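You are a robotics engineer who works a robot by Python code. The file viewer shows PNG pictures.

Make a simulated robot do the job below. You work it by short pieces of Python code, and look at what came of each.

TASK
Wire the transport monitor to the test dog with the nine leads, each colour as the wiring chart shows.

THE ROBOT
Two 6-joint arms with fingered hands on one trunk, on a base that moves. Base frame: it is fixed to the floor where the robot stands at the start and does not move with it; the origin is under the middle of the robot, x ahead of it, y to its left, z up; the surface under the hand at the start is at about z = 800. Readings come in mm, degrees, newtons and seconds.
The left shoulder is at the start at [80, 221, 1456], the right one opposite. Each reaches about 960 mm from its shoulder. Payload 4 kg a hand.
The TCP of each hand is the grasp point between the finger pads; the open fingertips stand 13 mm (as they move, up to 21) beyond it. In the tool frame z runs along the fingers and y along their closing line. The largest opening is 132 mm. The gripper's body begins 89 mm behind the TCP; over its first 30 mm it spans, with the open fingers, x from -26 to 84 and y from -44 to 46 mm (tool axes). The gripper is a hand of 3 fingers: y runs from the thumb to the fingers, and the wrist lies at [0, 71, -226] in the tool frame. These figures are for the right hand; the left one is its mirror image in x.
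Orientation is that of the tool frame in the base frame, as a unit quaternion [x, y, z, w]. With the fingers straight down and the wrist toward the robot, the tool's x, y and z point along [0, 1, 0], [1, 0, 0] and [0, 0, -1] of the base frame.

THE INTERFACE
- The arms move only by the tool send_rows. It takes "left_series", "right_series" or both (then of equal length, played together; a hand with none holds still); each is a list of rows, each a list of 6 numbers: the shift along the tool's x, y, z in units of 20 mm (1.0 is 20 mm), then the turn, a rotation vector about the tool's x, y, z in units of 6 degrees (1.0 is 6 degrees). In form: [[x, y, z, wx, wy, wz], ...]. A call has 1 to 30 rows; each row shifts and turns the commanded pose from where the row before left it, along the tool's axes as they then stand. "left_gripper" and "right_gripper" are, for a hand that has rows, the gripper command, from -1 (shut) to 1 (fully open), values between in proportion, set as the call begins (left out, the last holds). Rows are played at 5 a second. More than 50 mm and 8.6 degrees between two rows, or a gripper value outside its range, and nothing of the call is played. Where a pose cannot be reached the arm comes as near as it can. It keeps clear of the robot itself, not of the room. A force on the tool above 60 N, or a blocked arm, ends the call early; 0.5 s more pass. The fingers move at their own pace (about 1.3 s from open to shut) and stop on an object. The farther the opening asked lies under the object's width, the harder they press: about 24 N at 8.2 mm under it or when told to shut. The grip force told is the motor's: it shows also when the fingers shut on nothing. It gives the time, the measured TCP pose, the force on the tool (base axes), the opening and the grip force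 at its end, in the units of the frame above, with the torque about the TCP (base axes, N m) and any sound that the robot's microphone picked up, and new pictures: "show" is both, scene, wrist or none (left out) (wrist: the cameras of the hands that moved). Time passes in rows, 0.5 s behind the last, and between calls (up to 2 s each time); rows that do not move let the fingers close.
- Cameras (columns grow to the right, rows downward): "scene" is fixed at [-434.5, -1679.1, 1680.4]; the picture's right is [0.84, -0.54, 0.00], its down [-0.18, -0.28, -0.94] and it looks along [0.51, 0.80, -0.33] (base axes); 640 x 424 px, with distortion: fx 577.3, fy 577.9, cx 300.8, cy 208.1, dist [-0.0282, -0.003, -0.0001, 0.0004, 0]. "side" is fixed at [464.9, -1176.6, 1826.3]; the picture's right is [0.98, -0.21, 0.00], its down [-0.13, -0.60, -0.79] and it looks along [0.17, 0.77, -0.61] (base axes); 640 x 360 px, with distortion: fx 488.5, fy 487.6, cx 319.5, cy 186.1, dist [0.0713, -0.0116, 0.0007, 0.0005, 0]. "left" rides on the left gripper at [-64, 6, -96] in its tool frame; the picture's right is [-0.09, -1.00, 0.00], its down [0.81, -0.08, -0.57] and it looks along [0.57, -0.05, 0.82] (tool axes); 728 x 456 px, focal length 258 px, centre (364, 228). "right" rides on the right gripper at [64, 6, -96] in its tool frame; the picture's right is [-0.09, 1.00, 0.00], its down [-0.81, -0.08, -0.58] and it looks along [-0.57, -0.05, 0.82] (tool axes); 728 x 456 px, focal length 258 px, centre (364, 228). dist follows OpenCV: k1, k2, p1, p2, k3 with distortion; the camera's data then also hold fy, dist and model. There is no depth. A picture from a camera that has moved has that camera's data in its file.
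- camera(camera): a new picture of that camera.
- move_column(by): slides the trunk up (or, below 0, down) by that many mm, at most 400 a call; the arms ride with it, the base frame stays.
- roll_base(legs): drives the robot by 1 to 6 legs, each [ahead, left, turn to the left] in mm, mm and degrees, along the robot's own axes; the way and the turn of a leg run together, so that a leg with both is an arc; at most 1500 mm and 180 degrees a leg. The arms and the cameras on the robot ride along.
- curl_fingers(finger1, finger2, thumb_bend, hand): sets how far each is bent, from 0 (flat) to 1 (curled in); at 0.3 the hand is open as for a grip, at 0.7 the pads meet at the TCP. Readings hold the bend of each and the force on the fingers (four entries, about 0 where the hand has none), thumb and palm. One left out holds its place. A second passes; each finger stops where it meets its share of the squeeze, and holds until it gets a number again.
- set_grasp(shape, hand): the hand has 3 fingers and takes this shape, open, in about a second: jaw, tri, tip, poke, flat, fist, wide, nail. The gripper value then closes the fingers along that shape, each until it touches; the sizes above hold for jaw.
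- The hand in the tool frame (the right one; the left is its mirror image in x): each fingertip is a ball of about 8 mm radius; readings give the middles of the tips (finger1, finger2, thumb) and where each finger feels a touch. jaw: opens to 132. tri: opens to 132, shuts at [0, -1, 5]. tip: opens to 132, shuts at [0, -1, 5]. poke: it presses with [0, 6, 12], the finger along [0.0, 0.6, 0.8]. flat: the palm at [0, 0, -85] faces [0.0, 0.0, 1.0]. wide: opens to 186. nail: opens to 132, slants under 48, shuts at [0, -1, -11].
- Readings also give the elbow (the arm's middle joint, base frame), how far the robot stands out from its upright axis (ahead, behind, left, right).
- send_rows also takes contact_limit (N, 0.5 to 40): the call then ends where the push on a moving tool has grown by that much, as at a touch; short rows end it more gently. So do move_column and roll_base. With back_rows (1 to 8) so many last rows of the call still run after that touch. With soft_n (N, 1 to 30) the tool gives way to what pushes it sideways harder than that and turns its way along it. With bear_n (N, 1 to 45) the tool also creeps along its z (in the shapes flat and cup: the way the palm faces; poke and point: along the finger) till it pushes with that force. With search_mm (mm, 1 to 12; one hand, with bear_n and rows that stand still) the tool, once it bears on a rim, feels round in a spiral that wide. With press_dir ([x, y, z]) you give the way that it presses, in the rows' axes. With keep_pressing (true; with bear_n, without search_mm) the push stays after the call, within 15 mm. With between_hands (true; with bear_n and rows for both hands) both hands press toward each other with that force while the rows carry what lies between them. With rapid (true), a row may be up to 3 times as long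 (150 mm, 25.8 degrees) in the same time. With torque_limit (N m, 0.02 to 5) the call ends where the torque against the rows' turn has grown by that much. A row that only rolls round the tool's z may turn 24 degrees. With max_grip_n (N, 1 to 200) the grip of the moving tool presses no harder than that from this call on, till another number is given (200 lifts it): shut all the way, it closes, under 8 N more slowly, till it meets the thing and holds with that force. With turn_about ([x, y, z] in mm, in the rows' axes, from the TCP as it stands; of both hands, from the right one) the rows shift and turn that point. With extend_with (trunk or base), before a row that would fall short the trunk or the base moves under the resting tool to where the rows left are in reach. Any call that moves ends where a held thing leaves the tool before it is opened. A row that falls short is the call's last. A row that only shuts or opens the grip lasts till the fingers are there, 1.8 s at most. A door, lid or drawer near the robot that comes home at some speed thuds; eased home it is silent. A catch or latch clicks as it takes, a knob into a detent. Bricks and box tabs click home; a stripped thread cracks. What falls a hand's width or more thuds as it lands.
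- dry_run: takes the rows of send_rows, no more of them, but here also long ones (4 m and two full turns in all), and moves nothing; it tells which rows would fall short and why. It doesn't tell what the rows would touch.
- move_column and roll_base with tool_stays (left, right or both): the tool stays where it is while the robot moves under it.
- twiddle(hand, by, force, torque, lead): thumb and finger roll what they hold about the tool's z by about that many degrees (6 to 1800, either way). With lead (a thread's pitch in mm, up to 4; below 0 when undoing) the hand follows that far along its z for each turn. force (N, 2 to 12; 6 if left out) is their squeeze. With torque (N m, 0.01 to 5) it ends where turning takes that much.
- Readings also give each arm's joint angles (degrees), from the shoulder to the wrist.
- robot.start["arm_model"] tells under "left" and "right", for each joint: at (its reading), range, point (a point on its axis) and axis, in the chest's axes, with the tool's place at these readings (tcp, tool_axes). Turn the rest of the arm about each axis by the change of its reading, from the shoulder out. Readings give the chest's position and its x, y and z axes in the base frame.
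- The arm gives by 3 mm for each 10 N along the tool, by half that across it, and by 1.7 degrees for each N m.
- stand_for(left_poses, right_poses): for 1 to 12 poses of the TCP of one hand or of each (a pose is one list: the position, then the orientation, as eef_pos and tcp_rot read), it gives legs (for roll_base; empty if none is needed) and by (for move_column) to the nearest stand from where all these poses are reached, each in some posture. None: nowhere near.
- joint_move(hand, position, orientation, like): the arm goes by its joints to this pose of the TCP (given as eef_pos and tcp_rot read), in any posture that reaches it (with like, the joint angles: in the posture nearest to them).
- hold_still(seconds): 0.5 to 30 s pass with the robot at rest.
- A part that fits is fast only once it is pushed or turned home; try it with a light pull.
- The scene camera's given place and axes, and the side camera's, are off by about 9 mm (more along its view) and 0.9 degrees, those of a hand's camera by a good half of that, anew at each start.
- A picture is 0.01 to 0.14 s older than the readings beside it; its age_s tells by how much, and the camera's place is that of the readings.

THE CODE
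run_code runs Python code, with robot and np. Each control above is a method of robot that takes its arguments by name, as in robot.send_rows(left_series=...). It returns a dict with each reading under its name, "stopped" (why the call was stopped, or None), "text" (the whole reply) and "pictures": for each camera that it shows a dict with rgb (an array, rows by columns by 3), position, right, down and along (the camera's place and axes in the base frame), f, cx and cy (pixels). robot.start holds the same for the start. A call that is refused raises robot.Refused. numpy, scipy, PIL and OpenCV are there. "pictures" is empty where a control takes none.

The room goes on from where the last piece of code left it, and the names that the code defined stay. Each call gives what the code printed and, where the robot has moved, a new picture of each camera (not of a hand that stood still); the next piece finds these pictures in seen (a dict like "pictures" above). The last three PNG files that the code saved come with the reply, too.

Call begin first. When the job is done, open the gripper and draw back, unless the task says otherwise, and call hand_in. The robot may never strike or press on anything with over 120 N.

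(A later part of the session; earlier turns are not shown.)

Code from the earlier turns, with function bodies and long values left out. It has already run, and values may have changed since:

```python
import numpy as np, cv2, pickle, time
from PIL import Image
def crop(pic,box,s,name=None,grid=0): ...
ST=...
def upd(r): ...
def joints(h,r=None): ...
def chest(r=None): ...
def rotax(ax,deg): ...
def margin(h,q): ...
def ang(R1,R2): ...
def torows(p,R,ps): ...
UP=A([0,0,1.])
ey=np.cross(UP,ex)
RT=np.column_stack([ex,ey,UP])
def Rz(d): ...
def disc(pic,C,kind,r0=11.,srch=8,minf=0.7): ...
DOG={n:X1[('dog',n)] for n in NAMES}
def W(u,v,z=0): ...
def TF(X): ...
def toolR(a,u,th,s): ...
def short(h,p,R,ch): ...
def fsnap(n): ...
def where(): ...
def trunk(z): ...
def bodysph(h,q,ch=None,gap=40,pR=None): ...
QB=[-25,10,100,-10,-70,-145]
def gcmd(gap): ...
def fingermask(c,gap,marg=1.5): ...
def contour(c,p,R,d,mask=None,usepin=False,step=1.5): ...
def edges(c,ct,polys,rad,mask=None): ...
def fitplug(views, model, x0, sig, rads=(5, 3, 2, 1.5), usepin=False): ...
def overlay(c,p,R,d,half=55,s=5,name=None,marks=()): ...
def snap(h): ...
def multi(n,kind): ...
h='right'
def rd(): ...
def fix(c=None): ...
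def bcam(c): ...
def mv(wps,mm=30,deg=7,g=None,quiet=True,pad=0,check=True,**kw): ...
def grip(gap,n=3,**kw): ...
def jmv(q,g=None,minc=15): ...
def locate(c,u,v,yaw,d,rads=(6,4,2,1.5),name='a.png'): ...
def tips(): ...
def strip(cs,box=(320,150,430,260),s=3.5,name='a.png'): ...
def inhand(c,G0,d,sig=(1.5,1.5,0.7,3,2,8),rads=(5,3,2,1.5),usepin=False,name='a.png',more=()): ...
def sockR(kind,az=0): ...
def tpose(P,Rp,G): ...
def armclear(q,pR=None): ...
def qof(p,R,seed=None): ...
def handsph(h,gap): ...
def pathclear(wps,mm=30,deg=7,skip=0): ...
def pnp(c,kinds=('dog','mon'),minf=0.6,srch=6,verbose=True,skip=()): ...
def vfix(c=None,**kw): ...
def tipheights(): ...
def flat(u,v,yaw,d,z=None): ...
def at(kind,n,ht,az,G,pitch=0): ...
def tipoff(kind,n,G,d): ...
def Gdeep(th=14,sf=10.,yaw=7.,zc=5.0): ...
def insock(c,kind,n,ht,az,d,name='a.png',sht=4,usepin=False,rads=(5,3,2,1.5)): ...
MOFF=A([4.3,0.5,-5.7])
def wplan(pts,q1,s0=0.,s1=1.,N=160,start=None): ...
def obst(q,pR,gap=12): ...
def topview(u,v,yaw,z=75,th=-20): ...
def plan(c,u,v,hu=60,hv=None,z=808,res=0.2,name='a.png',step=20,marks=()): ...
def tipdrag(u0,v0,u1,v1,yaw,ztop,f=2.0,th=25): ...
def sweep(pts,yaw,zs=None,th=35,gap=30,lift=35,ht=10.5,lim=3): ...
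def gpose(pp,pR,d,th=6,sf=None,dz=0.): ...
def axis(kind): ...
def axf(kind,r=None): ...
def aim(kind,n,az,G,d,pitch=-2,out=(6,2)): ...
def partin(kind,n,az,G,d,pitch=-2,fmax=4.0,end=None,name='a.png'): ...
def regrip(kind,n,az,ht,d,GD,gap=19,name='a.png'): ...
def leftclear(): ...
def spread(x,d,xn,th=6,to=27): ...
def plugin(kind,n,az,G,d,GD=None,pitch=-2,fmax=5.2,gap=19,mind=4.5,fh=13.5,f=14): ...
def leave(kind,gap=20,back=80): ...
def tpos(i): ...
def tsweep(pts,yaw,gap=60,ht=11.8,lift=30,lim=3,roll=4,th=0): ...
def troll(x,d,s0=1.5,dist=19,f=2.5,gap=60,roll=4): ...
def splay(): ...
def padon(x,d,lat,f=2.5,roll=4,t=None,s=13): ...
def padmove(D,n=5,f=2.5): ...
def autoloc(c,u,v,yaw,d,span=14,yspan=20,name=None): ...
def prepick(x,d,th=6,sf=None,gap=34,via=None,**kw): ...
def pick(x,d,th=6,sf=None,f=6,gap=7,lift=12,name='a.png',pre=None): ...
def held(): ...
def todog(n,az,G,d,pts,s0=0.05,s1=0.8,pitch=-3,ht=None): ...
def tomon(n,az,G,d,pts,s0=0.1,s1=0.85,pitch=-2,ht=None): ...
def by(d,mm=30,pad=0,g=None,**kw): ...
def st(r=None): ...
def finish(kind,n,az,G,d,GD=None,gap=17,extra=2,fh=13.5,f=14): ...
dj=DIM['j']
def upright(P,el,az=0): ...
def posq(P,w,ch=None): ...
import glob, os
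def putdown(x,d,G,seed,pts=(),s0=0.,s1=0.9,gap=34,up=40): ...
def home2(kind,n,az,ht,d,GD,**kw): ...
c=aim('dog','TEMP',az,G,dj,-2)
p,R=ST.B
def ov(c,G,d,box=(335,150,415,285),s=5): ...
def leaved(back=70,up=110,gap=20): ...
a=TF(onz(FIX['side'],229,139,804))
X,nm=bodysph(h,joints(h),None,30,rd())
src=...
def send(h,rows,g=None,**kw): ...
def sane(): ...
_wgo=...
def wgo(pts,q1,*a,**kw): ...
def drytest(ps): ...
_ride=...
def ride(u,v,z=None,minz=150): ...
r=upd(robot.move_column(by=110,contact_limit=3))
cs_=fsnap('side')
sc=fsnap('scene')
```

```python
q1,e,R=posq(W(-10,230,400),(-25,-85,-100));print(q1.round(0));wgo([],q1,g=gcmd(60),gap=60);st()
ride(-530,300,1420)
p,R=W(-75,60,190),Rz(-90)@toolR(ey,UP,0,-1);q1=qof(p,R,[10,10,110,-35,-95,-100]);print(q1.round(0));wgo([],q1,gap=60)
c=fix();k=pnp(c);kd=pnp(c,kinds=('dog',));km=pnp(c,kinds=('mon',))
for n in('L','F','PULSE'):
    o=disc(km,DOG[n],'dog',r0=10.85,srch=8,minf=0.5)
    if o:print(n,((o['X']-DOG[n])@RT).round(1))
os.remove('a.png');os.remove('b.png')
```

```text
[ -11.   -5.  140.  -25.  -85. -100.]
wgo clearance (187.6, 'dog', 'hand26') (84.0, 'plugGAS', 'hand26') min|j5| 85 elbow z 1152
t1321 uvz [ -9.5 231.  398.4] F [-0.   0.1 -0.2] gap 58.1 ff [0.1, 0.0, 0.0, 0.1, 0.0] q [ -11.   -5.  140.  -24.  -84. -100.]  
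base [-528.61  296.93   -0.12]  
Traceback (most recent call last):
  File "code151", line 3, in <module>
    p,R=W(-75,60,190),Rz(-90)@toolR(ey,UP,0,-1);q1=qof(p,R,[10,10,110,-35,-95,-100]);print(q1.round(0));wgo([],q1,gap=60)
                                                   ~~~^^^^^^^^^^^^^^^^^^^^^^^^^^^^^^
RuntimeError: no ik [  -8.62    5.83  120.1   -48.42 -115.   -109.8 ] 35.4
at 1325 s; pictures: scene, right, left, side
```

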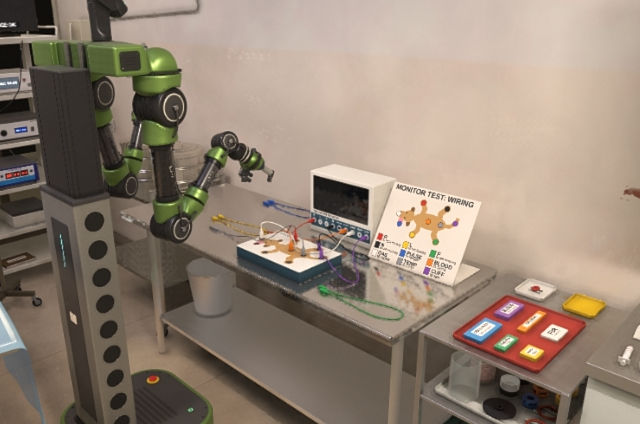

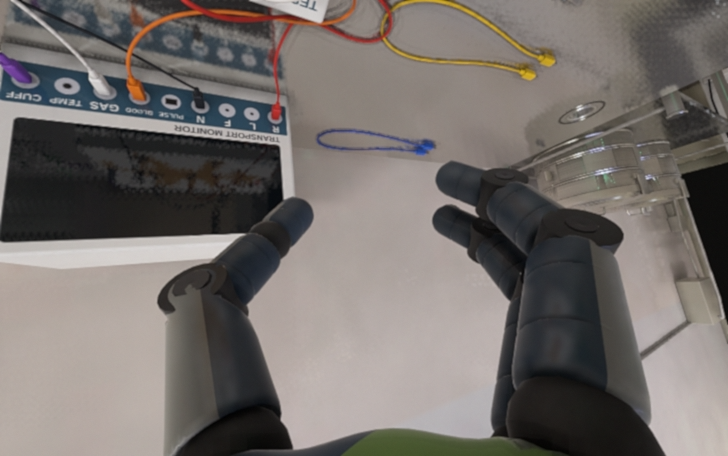

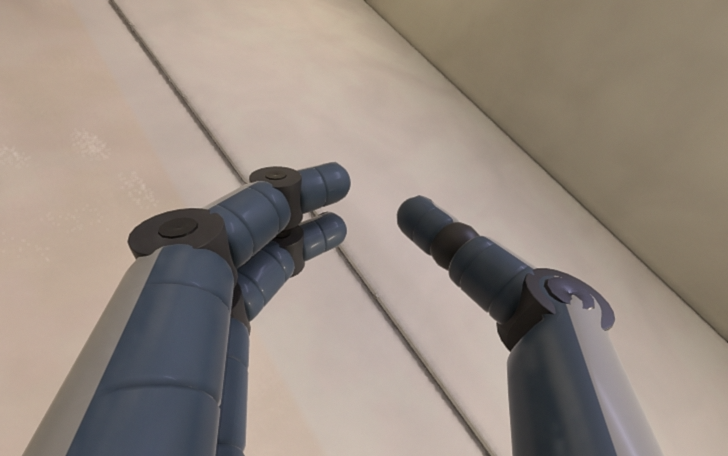

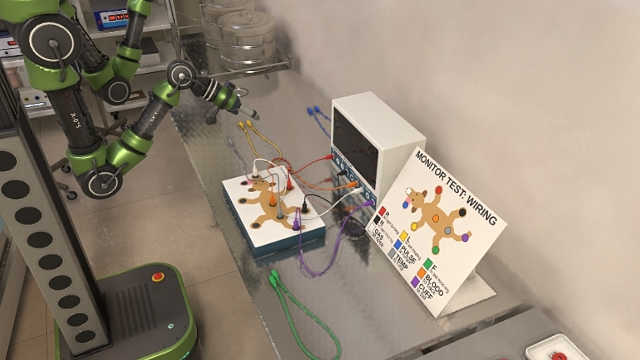

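```python
for th,yw in((12,-70),(5,-60),(15,-80)):
    p,R=W(-50,20,200),Rz(yw)@toolR(ey,UP,th,-1);print(short(h,p-MOFF,R,chest()))
p,R=W(-50,20,200),Rz(-60)@toolR(ey,UP,5,-1);q1=qof(p,R,[10,10,110,-35,-95,-120]);print(q1.round(0));wgo([],q1,gap=60)
c=fix();k=pnp(c);kd=pnp(c,kinds=('dog',));km=pnp(c,kinds=('mon',))
for n in('L','F','PULSE'):
    o=disc(km,DOG[n],'dog',r0=10.85,srch=8,minf=0.5)
    if o:print(n,((o['X']-DOG[n])@RT).round(1))
```

```text
[1, -1, 128, -33, -99, -121]c246 [1, -1, 128, 147, 99, 59]c246
[1, 2, 126, -32, -100, -133]c238 [1, 2, 126, 148, 100, 47]c238
[-1, -1, 128, -38, -102, -111]c247 [-1, -1, 128, 142, 102, 69]c247
[   1.    2.  126.  -32. -100. -133.]
wgo clearance (150.8, 'dog', 'hand0') (58.2, 'plugBLOOD', 'hand20') min|j5| 85 elbow z 1044
pnp ['dL', 'dF', 'dN', 'dBLOOD', 'dTEMP', 'dCUFF', 'mR', 'mL', 'mF', 'mN', 'mPULSE', 'mBLOOD'] shift [-0.5 -0.4  0.7] [ 0.18 -0.03  0.08] maxres 0.18
pnp ['dL', 'dF', 'dN', 'dBLOOD', 'dTEMP', 'dCUFF'] shift [-0.   0.2  0.7] [ 0.06  0.05 -0.01] maxres 0.21
pnp ['mR', 'mL', 'mF', 'mN', 'mPULSE', 'mBLOOD'] shift [0.  0.5 0.5] [ 0.11 -0.04  0.03] maxres 0.14
L [0.4 0.4 0. ]
F [0.5 0.5 0. ]
at 1328 s; pictures: scene, right, side
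```

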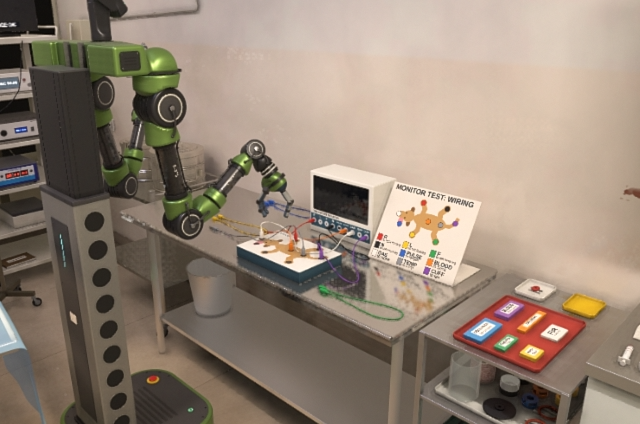

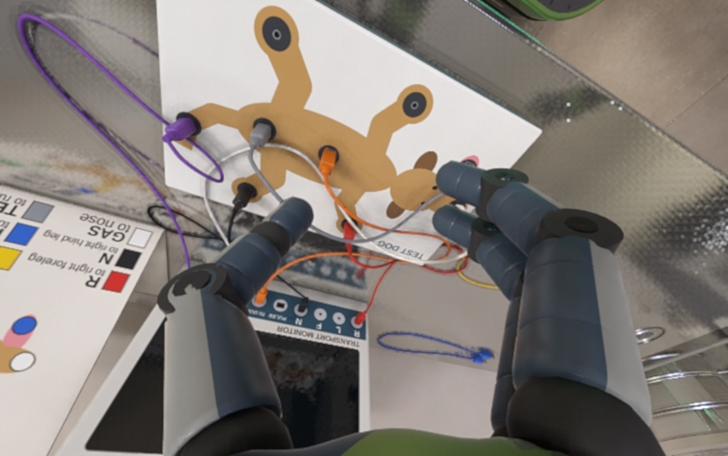

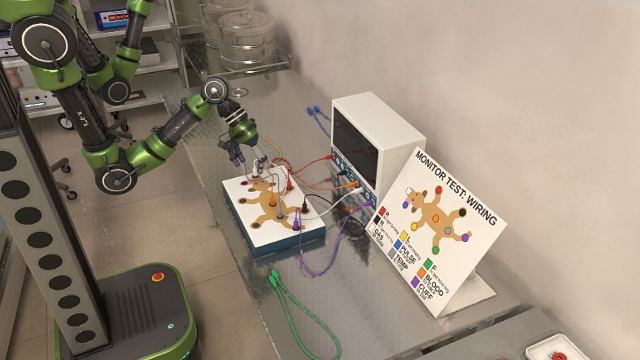

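```python
q1,e,R=posq(W(0,250,260),(-20,-85,-140));print(q1.round(0));wgo([W(-40,60,240)],q1,g=gcmd(34),gap=34)
ride(-520,400,1385)
q1=qof(*topview(a[0],a[1]-35,0,70,-10),QB);print(q1.round(0));wgo([],q1,gap=34)
c=fix();plan(c,a[0],a[1]-20,70,name='a.png')
```

```text
[ -24.    7.  128.  -20.  -85. -140.]
wgo clearance (155.5, 'dog', 'hand0') (58.7, 'plugBLOOD', 'hand20') min|j5| 85 elbow z 1046
base [-518.67  399.56   -0.32]  
[ -39.   16.   90.  -31.  -79. -146.]
wgo clearance (69.2, 'table', 'hand10') (171.7, 'plugGAS', 'hand34') min|j5| 79 elbow z 1020
at 1336 s; pictures: scene, right, left, side, a.png
```

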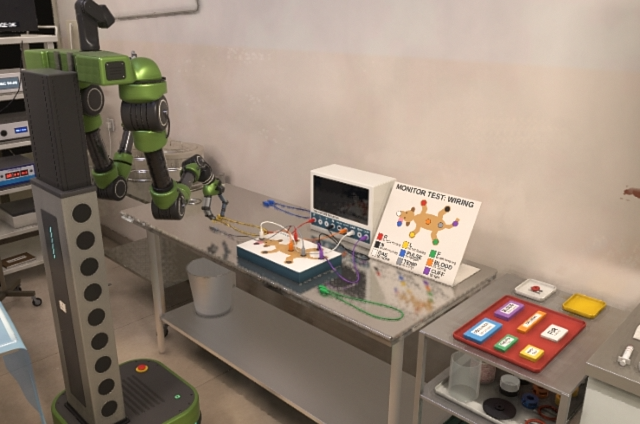

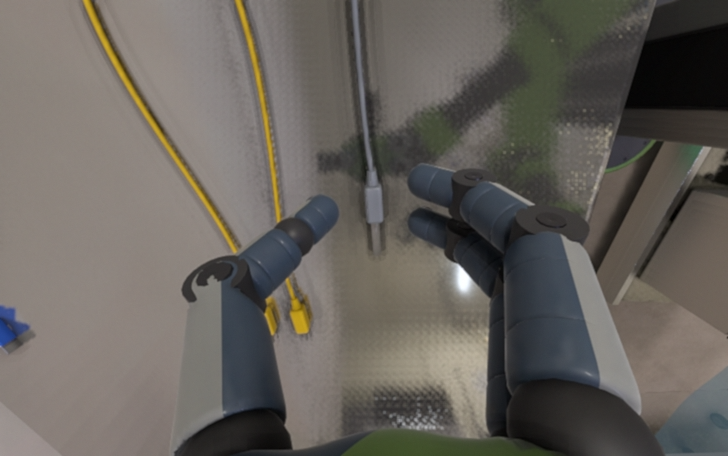

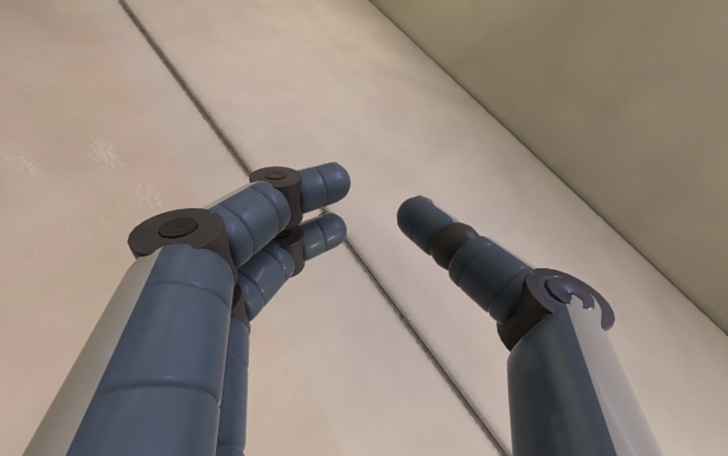

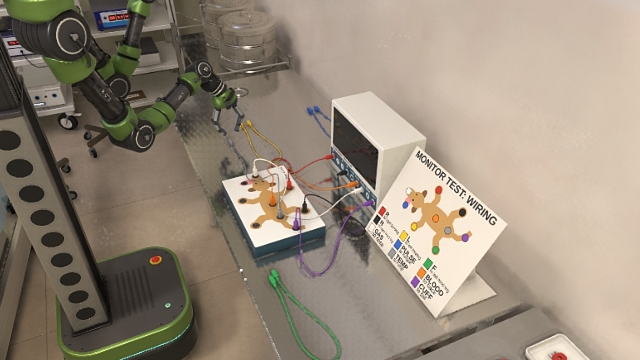

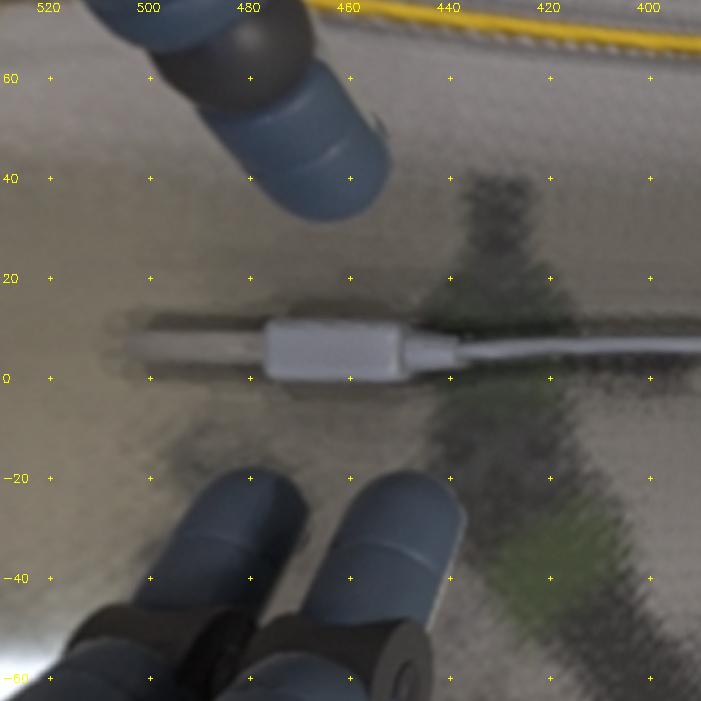

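```python
x,im=prepick((5.7,476.5,0),dj,name=None);G=pick(x,dj,pre=im,name='b.png')
q1,e,R=posq(W(50,170,480),(-20,-90,-110));print(q1.round(0),margin(h,q1),(R@G[1][:,0])@RT)
wgo([W(8,440,90),W(20,300,330)],q1,0.1,1.0,mm=15,deg=4);held();st()
cs_=fsnap('side');crop(cs_,(160,20,400,290),3,name='a.png')
```

```text
plug [  5.97 477.86  -2.05] fit 0.33
t1341 uvz [  5.4 463.9  14.1] F [-1.2 -0.   0.8] gap 18.1 ff [0.0, 0.0, 0.0, 0.0, 0.4] q [ -35.   13.   86.  -19.  -66. -139.] STOP:touch 
touch 0.9 over plan
[0.0, 0.1, 0.0, 0.1, 1.3, 0.0] [None, None, [4.9, -19.9, 15.1]]
in hand dx [ 0.37  0.11 -0.11 -0.05  0.02 -0.46] fit 0.37 front [-12.74  -0.22  11.1 ] axis [-0.99 -0.01  0.1 ]
t1344 uvz [  4.8 463.8  25.1] F [ 0.2 -0.4 -0.2] gap 9.4 ff [2.8, 2.7, 0.1, 0.1, 5.6] q [ -35.   12.   88.  -19.  -68. -139.]  
   tips [[11.6, 11.8, 4.5], [-11.5, 12.1, 5.3], [-0.1, -12.7, 4.4]] touch [[10.3, 5.4, 4.7], [-11.9, 6.1, 5.0], [0.2, -6.6, 3.8]] gf 6.2
in hand dx [ 0.23 -0.16 -0.07 -1.72 -0.07  0.47] fit 0.48 front [-12.96  -0.12  11.17] axis [-0.99  0.    0.1 ]
[   2.   18.  149.  -20.  -90. -110.] -1.7805854886744044 [0.42 0.34 0.84]
Traceback (most recent call last):
  File "code154", line 3, in <module>
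    wgo([W(8,440,90),W(20,300,330)],q1,0.1,1.0,mm=15,deg=4);held();st()
    ~~~^^^^^^^^^^^^^^^^^^^^^^^^^^^^^^^^^^^^^^^^^^^^^^^^^^^^
RuntimeError: wplan fails at s=0.76 q=[  -9.    7.  146.  -20.  -84. -118.] e=0
at 1344 s; pictures: scene, right, side, b.png
```

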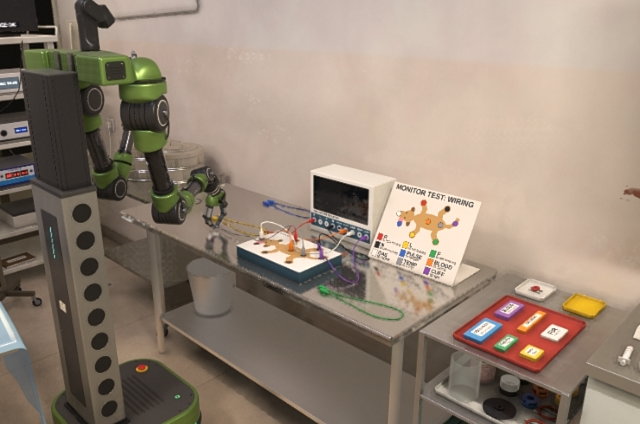

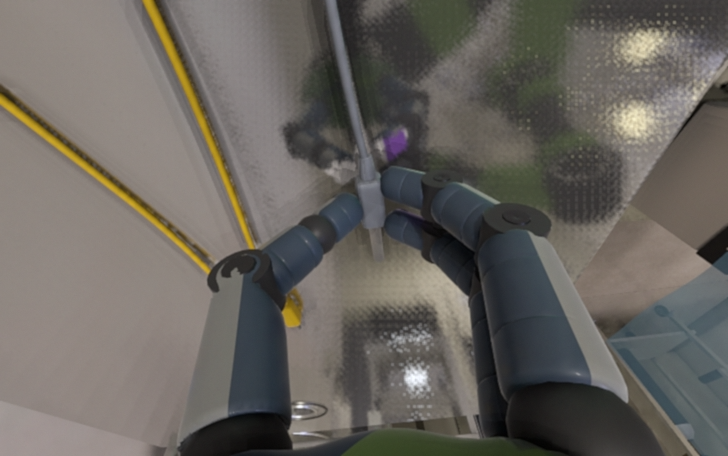

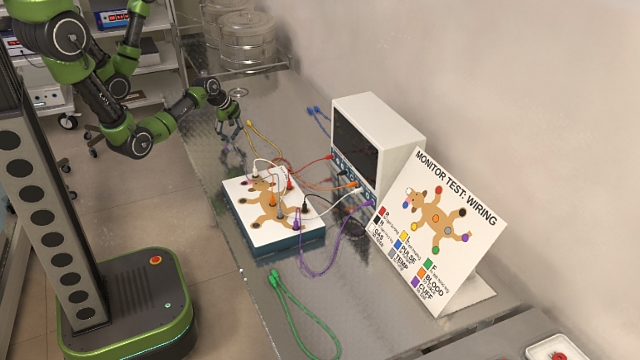

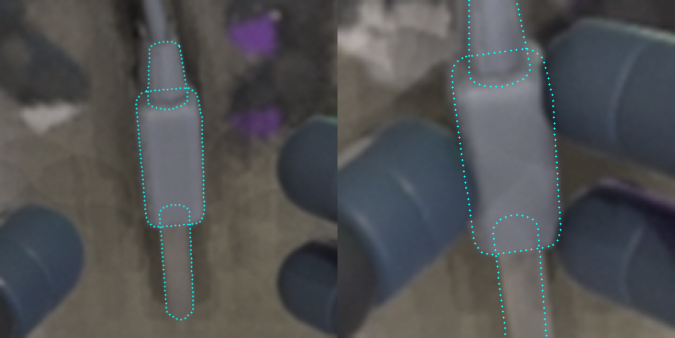

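```python
q1,e,R=posq(W(50,190,340),(-20,-90,-110));print(q1.round(0),margin(h,q1),(R@G[1][:,0])@RT)
wgo([W(8,440,90),W(25,310,260)],q1,0.1,1.0,mm=15,deg=4);held();st()
trunk(chest()[0][2]+140);ST.B=rd();ST.off=np.zeros(3);held();st()
cs_=fsnap('side');crop(cs_,(160,20,400,290),3,name='a.png');sc=fsnap('scene');crop(sc,(200,90,400,300),4,name='b.png')
```

```text
[  -1.    9.  140.  -20.  -90. -110.] 7.190388846966073 [0.65 0.36 0.67]
wgo clearance (46.0, 'table', 'hand0') (140.5, 'plugGAS', 'hand34') min|j5| 68 elbow z 1015
t1352 uvz [ 47.6 188.8 338. ] F [-0.  -0.2 -0.2] gap 10.1 ff [2.9, 2.7, 0.1, 0.0, 5.7] q [  -0.    7.  140.  -19.  -89. -110.]  
t1354 uvz [ 47.8 188.4 477.1] F [-0.7 -0.8 -0.3] gap 10.1 ff [3.0, 2.8, 0.0, 0.0, 5.7] q [   0.    7.  140.  -19.  -89. -110.]
at 1355 s; pictures: scene, right, left, side, a.png, b.png
```

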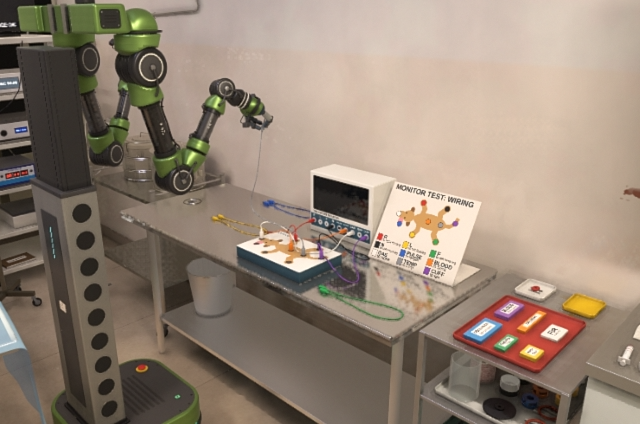

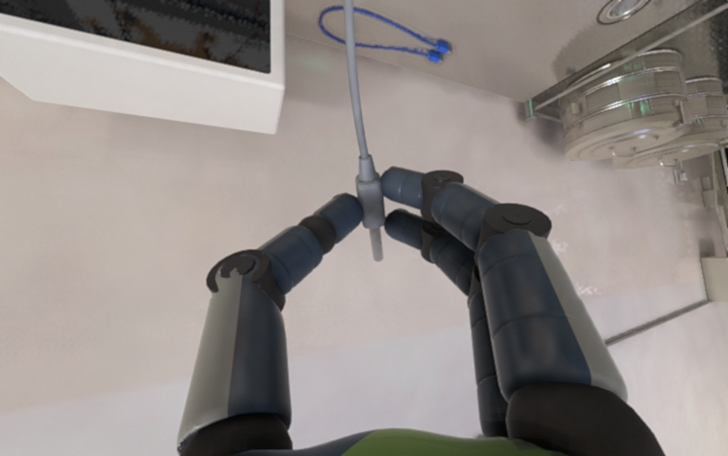

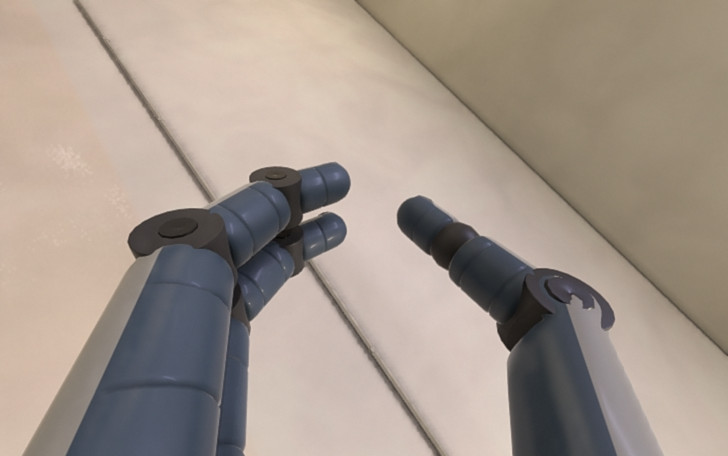

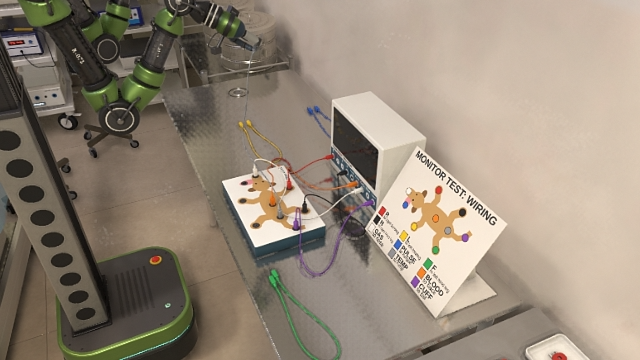

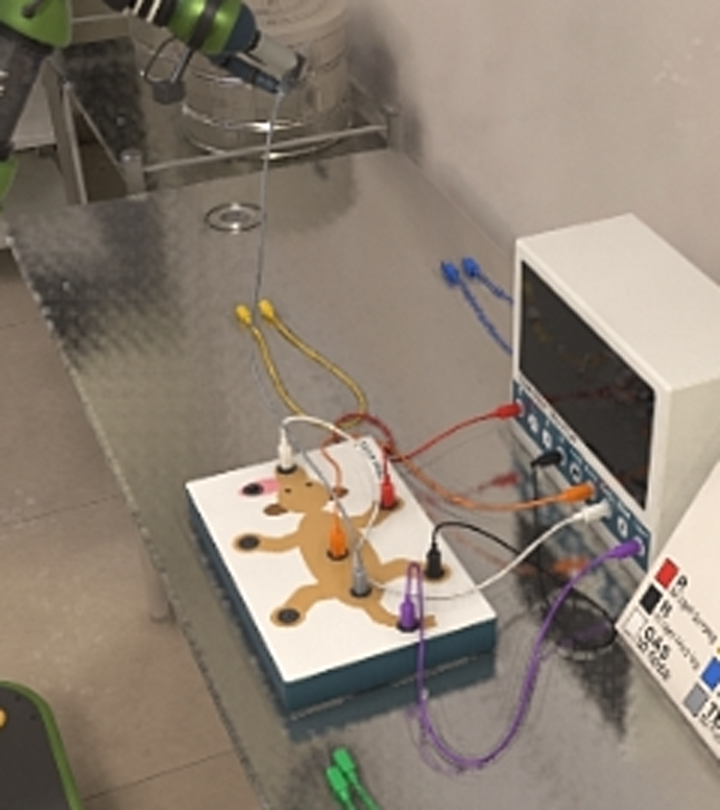

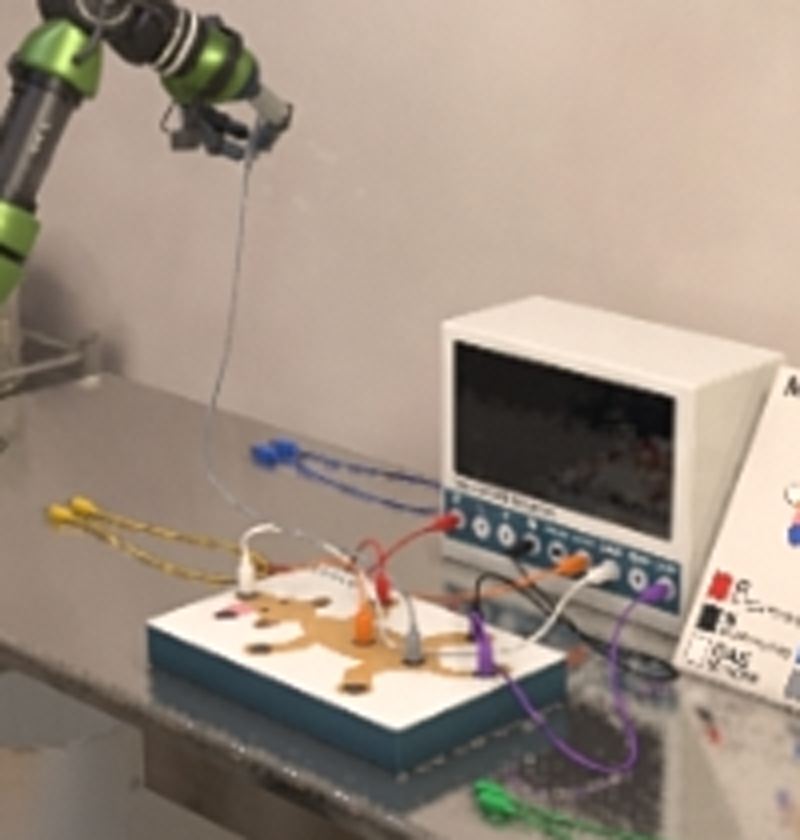

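```python
ride(-437,10);held();st()
q1,e,R=posq(W(150,-330,400),(-30,-92,-95));print(q1.round(0),margin(h,q1),(R@G[1][:,0])@RT)
wgo([],q1,mm=15,deg=4);held();st()
cs_=fsnap('side');crop(cs_,(200,80,440,320),3.3,name='a.png');sc=fsnap('scene');crop(sc,(240,120,440,320),4,name='b.png')
```

```text
base [-434.86    9.55   -0.32]  
t1358 uvz [ 129.  -199.3  478.8] F [ 0.6 -0.9  0.2] gap 10.1 ff [3.1, 2.7, 0.1, 0.0, 5.7] q [  -0.    7.  140.  -19.  -89. -110.]  
[ 10.   9. 127. -30. -92. -95.] 20.195605068780182 [ 0.81 -0.07  0.58]
wgo clearance (250.3, 'mon', 'hand0') (288.2, 'plugCUFF', 'elbow43') min|j5| 89 elbow z 1160
t1362 uvz [ 150.2 -330.4  399.1] F [-0.  -0.  -0.3] gap 10.4 ff [3.0, 3.2, 0.0, 0.1, 6.1] q [ 10.   8. 126. -30. -91. -95.]
at 1362 s; pictures: scene, right, left, side, a.png, b.png
```

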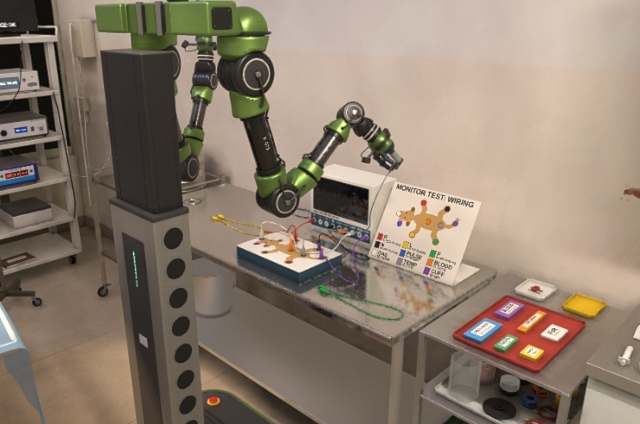

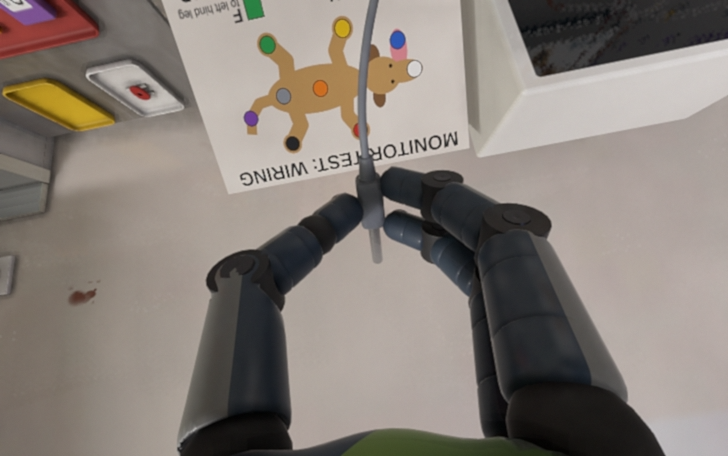

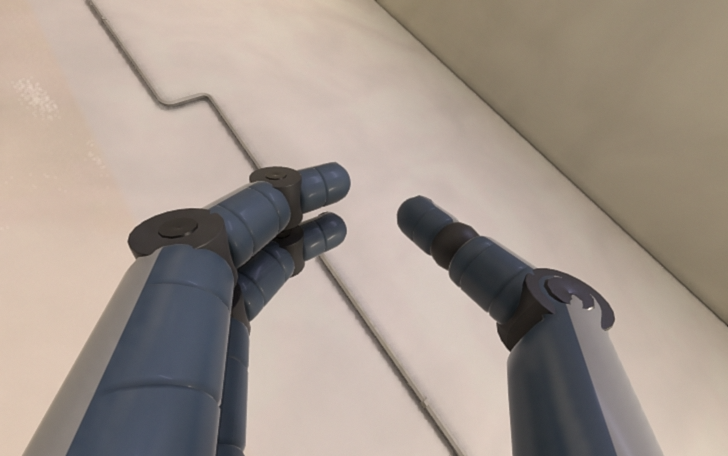

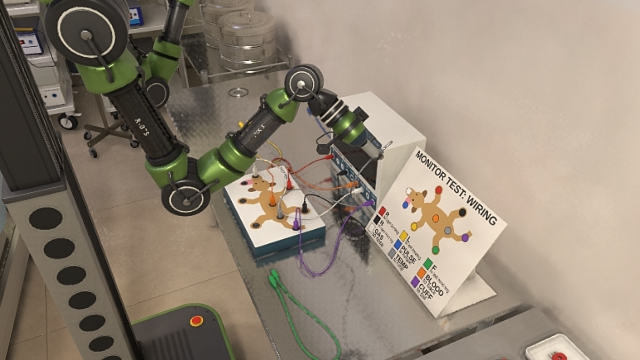

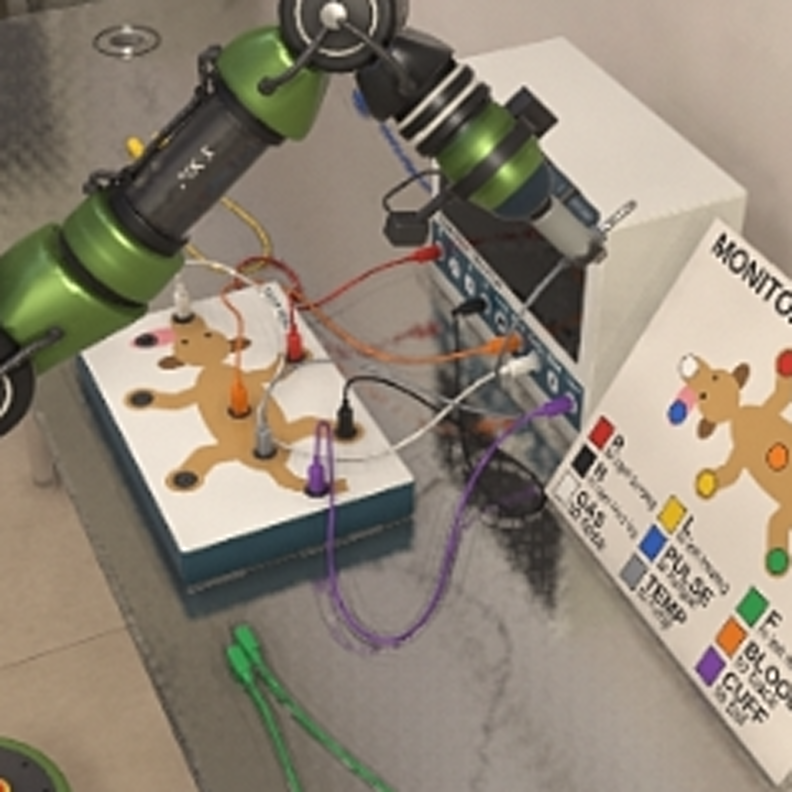

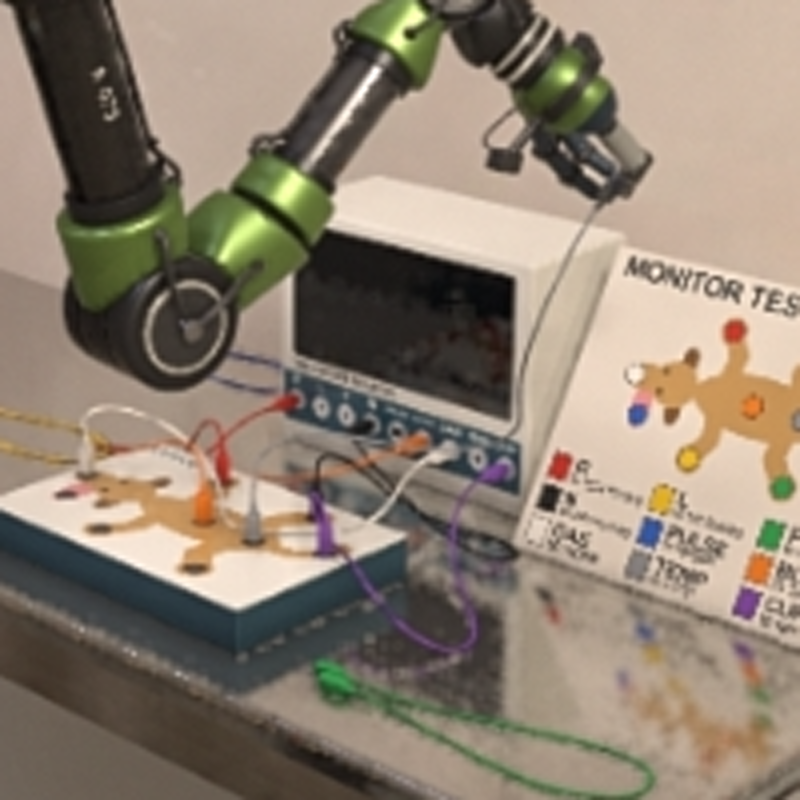

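```python
q1,e,R=posq(W(130,-390,350),(-35,-97,-90));print(q1.round(0),margin(h,q1),(R@G[1][:,0])@RT)
wgo([],q1,mm=15,deg=4);held()
trunk(1345);ST.B=rd();ST.off=np.zeros(3);held();st()
G=tomon('TEMP',0,G,dj,[W(160,-300,140),W(195,-160,135)],0.0,0.7,pitch=-2)
cs_=fsnap('side');crop(cs_,(220,130,420,320),4,name='b.png');tips()
```

```text
[ 15.  10. 119. -35. -97. -90.] 18.0 [ 0.84 -0.29  0.46]
wgo clearance (243.2, 'chart', 'hand10') (282.8, 'plugCUFF', 'elbow43') min|j5| 91 elbow z 1161
t1366 uvz [ 131.4 -389.2  167. ] F [0.3 0.2 0.1] gap 10.2 ff [3.1, 2.6, 0.0, 0.0, 5.7] q [ 15.   9. 119. -35. -96. -90.]  
at depth [-17.  41.  56. -37. -99. -75.] {'tips': (1, 'mon'), 'fing': (2, 'mon'), 'body': (8, 'mon'), 'wrist': (9, 'mon'), 'fore': (13, 'mon'), 'elbow': (157, 'dog'), 'upper': (181, 'dog')} (64.2, 'plugCUFF', 'elbow43')
wgo clearance (63.9, 'mon', 'hand10') (21.3, 'plugN', 'hand35') min|j5| 96 elbow z 985
t1372 uvz [206.1 -90.8  55.2] F [ 0.2  0.  -0.3] gap 10.2 ff [3.0, 2.8, 0.0, 0.0, 5.7] q [ -18.   29.   76.  -38. -106.  -79.]  
pnp ['mL', 'mF', 'mGAS', 'mTEMP', 'mCUFF'] shift [-0.2  2.   0.6] [ 0.03 -0.01 -0.03] maxres 0.20
in hand dx [-0.24 -1.09  0.01  2.68 -2.42  2.81] fit 0.39 front [-12.76  -0.3   10.35] axis [-1.    0.05  0.06]
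   tips [[11.6, 10.5, 5.2], [-11.6, 12.2, 5.1], [0.3, -12.5, 2.9]] touch [[10.8, 5.1, 4.8], [-12.0, 6.3, 5.0], [0.0, -6.7, 3.8]] gf 6.0
at 1372 s; pictures: scene, right, left, side, a.png, b.png
```

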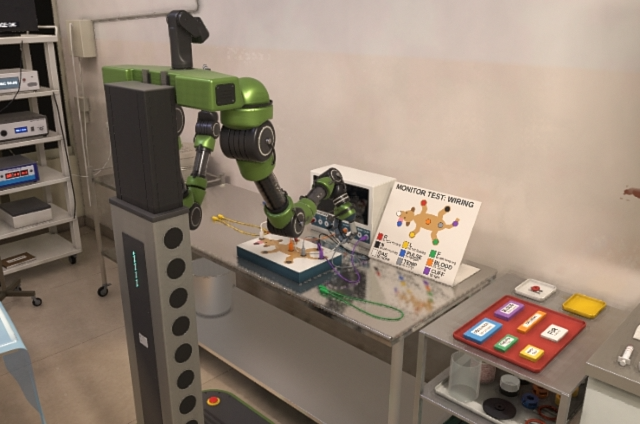

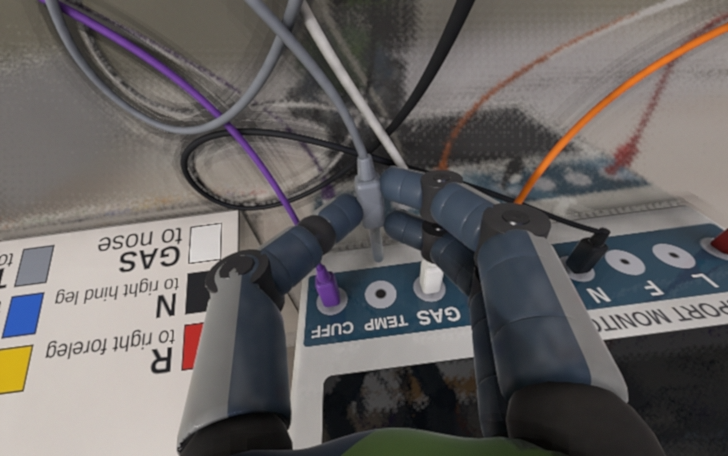

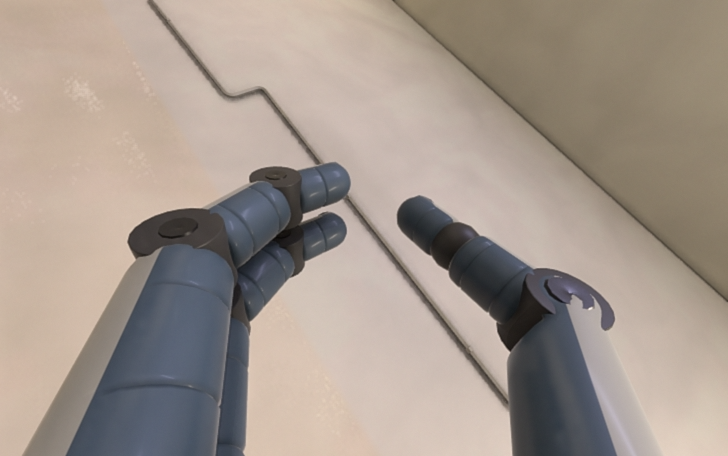

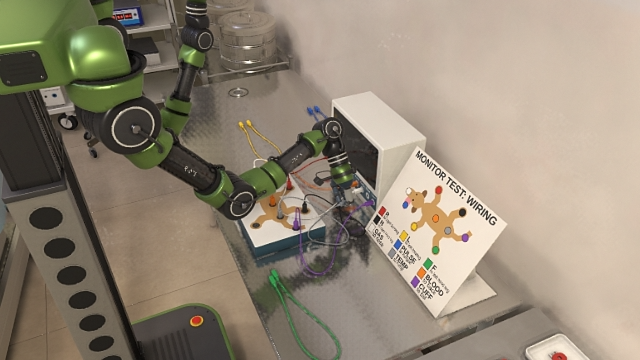

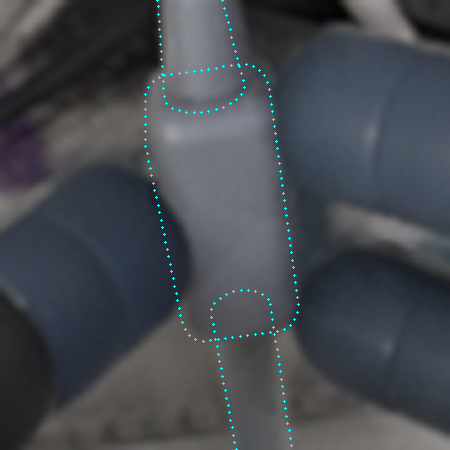

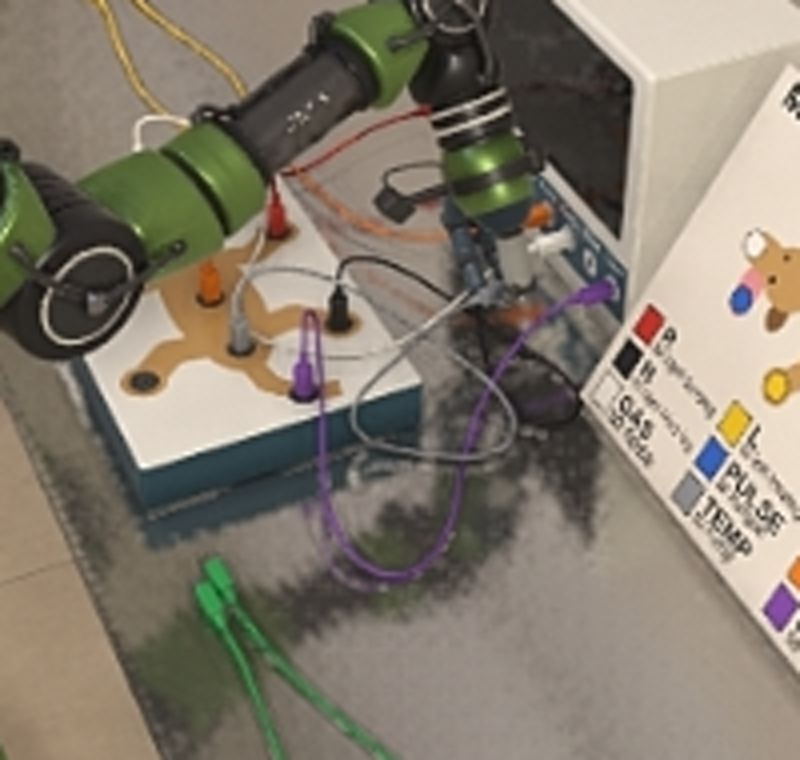

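```python
mv(at('mon','TEMP',dj['pl']+9,0,G,-2),mm=8,pad=3);c1=vfix(verbose=False)
G0=(G[0],G[1]@rotax([0,0,1],-1.5))
G,im1=inhand(c1,G0,dj,sig=(1,1.5,0.5,3,1.5,3),usepin=True,name=None,rads=(3,2,1.5))
c=aim('mon','TEMP',0,G,dj,-2);tips()
Image.fromarray(np.hstack([ov(c1,G,dj),ov(c,G,dj)])).save('a.png');os.remove('b.png')
```

```text
in hand dx [-0.41 -0.45 -0.08 -2.22 -0.91  1.26] fit 0.34 front [-12.36  -0.35  10.12] axis [-1.    0.05  0.05]
tip [-1.7 -0.   0.3]
   tips [[11.6, 10.5, 5.2], [-11.6, 12.2, 5.1], [0.3, -12.5, 2.9]] touch [[11.1, 5.6, 4.9], [-11.8, 5.6, 4.3], [0.0, -6.3, 4.4]] gf 5.6
at 1376 s; pictures: scene, right, side, a.png
```

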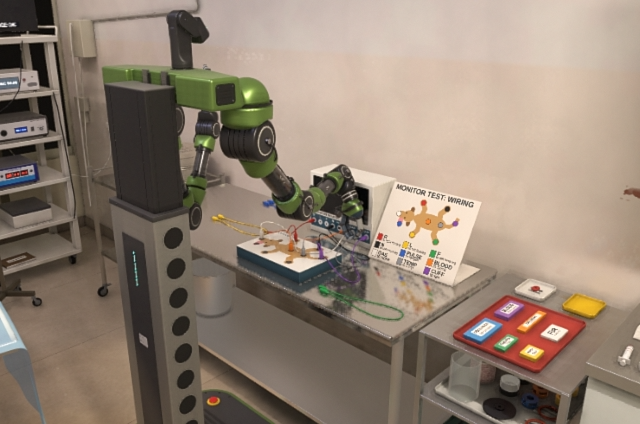

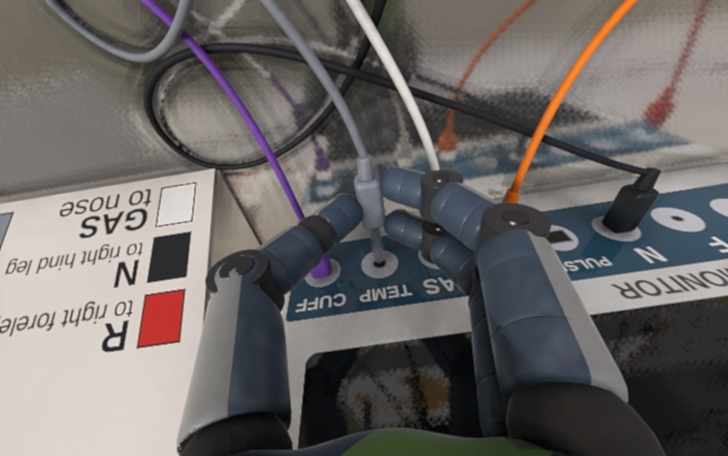

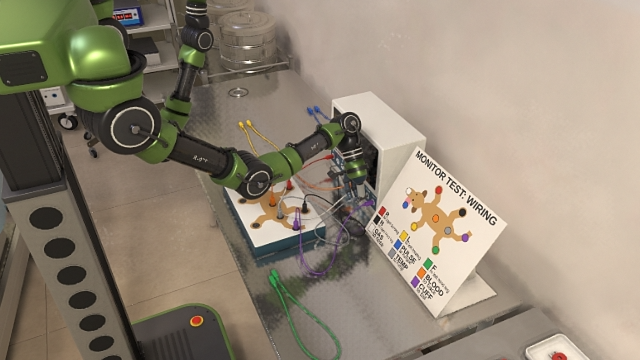

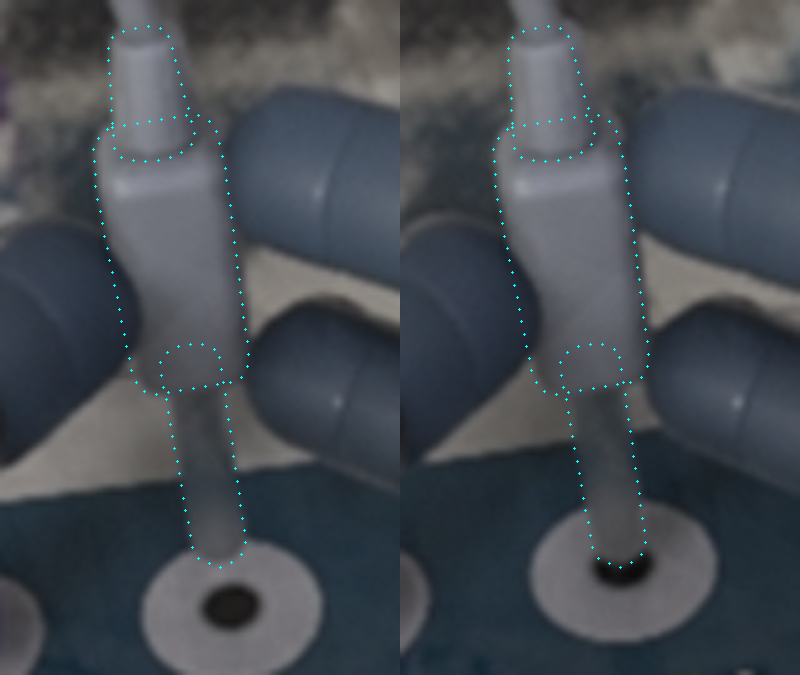

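```python
G=(G[0]-[0,0.35,0],G[1]);GN=Gdeep(zc=6.5,yaw=5)
res=plugin('mon','TEMP',0,G,dj,GD=GN,pitch=-2,fmax=4.2,gap=16);print(res)
```

```text
tip [-2.1 -0.  -0.4]
in hand dx [-0.04  0.4  -0.23  2.75  0.46  0.86] fit 0.43 front [-12.26  -0.05  10.53] axis [-1.    0.06  0.06]
forces [0.4, 0.1, 0.4, 0.2, 2.8, 3.2, 2.7, 4.7] tip [17.6  0.5  0.4] 
t1386 uvz [264.6 -90.3  56.8] F [-4.7  0.1  0.4] gap 10.8 ff [2.9, 3.1, 0.1, 0.0, 5.6] q [ -16.   43.   51.  -36. -101.  -75.]  
in socket: stands out 12.2 roll,pitch,yaw [-4.37 -0.08  0.75] fit 0.39
t1392 uvz [254.3 -89.1  52.3] F [-0.3 -0.1  0.2] gap 9.4 ff [6.0, 5.8, 0.0, 0.0, 12.3] q [-19.  33.  67. -43. -96. -77.]  
forces [3.9, 7.0, 10.1, 10.6, 8.1, 8.5, '8.6*', 8.6, 10.5] heard: snap
t1400 uvz [267.3 -88.7  52.9] F [-10.5  -0.6   1. ] gap 9.3 ff [8.6, 6.0, 0.0, 0.0, 13.4] q [-19.  36.  62. -43. -94. -76.]  
in socket: stands out 2.0 roll,pitch,yaw [-1.12  0.14 -2.56] fit 0.27
t1402 uvz [266.2 -89.1  53.2] F [-0.4 -0.2  0.3] gap 9.3 ff [6.2, 6.1, 0.0, 0.0, 12.5] q [-19.  35.  63. -43. -94. -76.]  
('heard: snap', array([ 1.95, -1.12,  0.14, -2.56, -0.02, -0.  ]))
at 1402 s; pictures: scene, right, side, a.png
```

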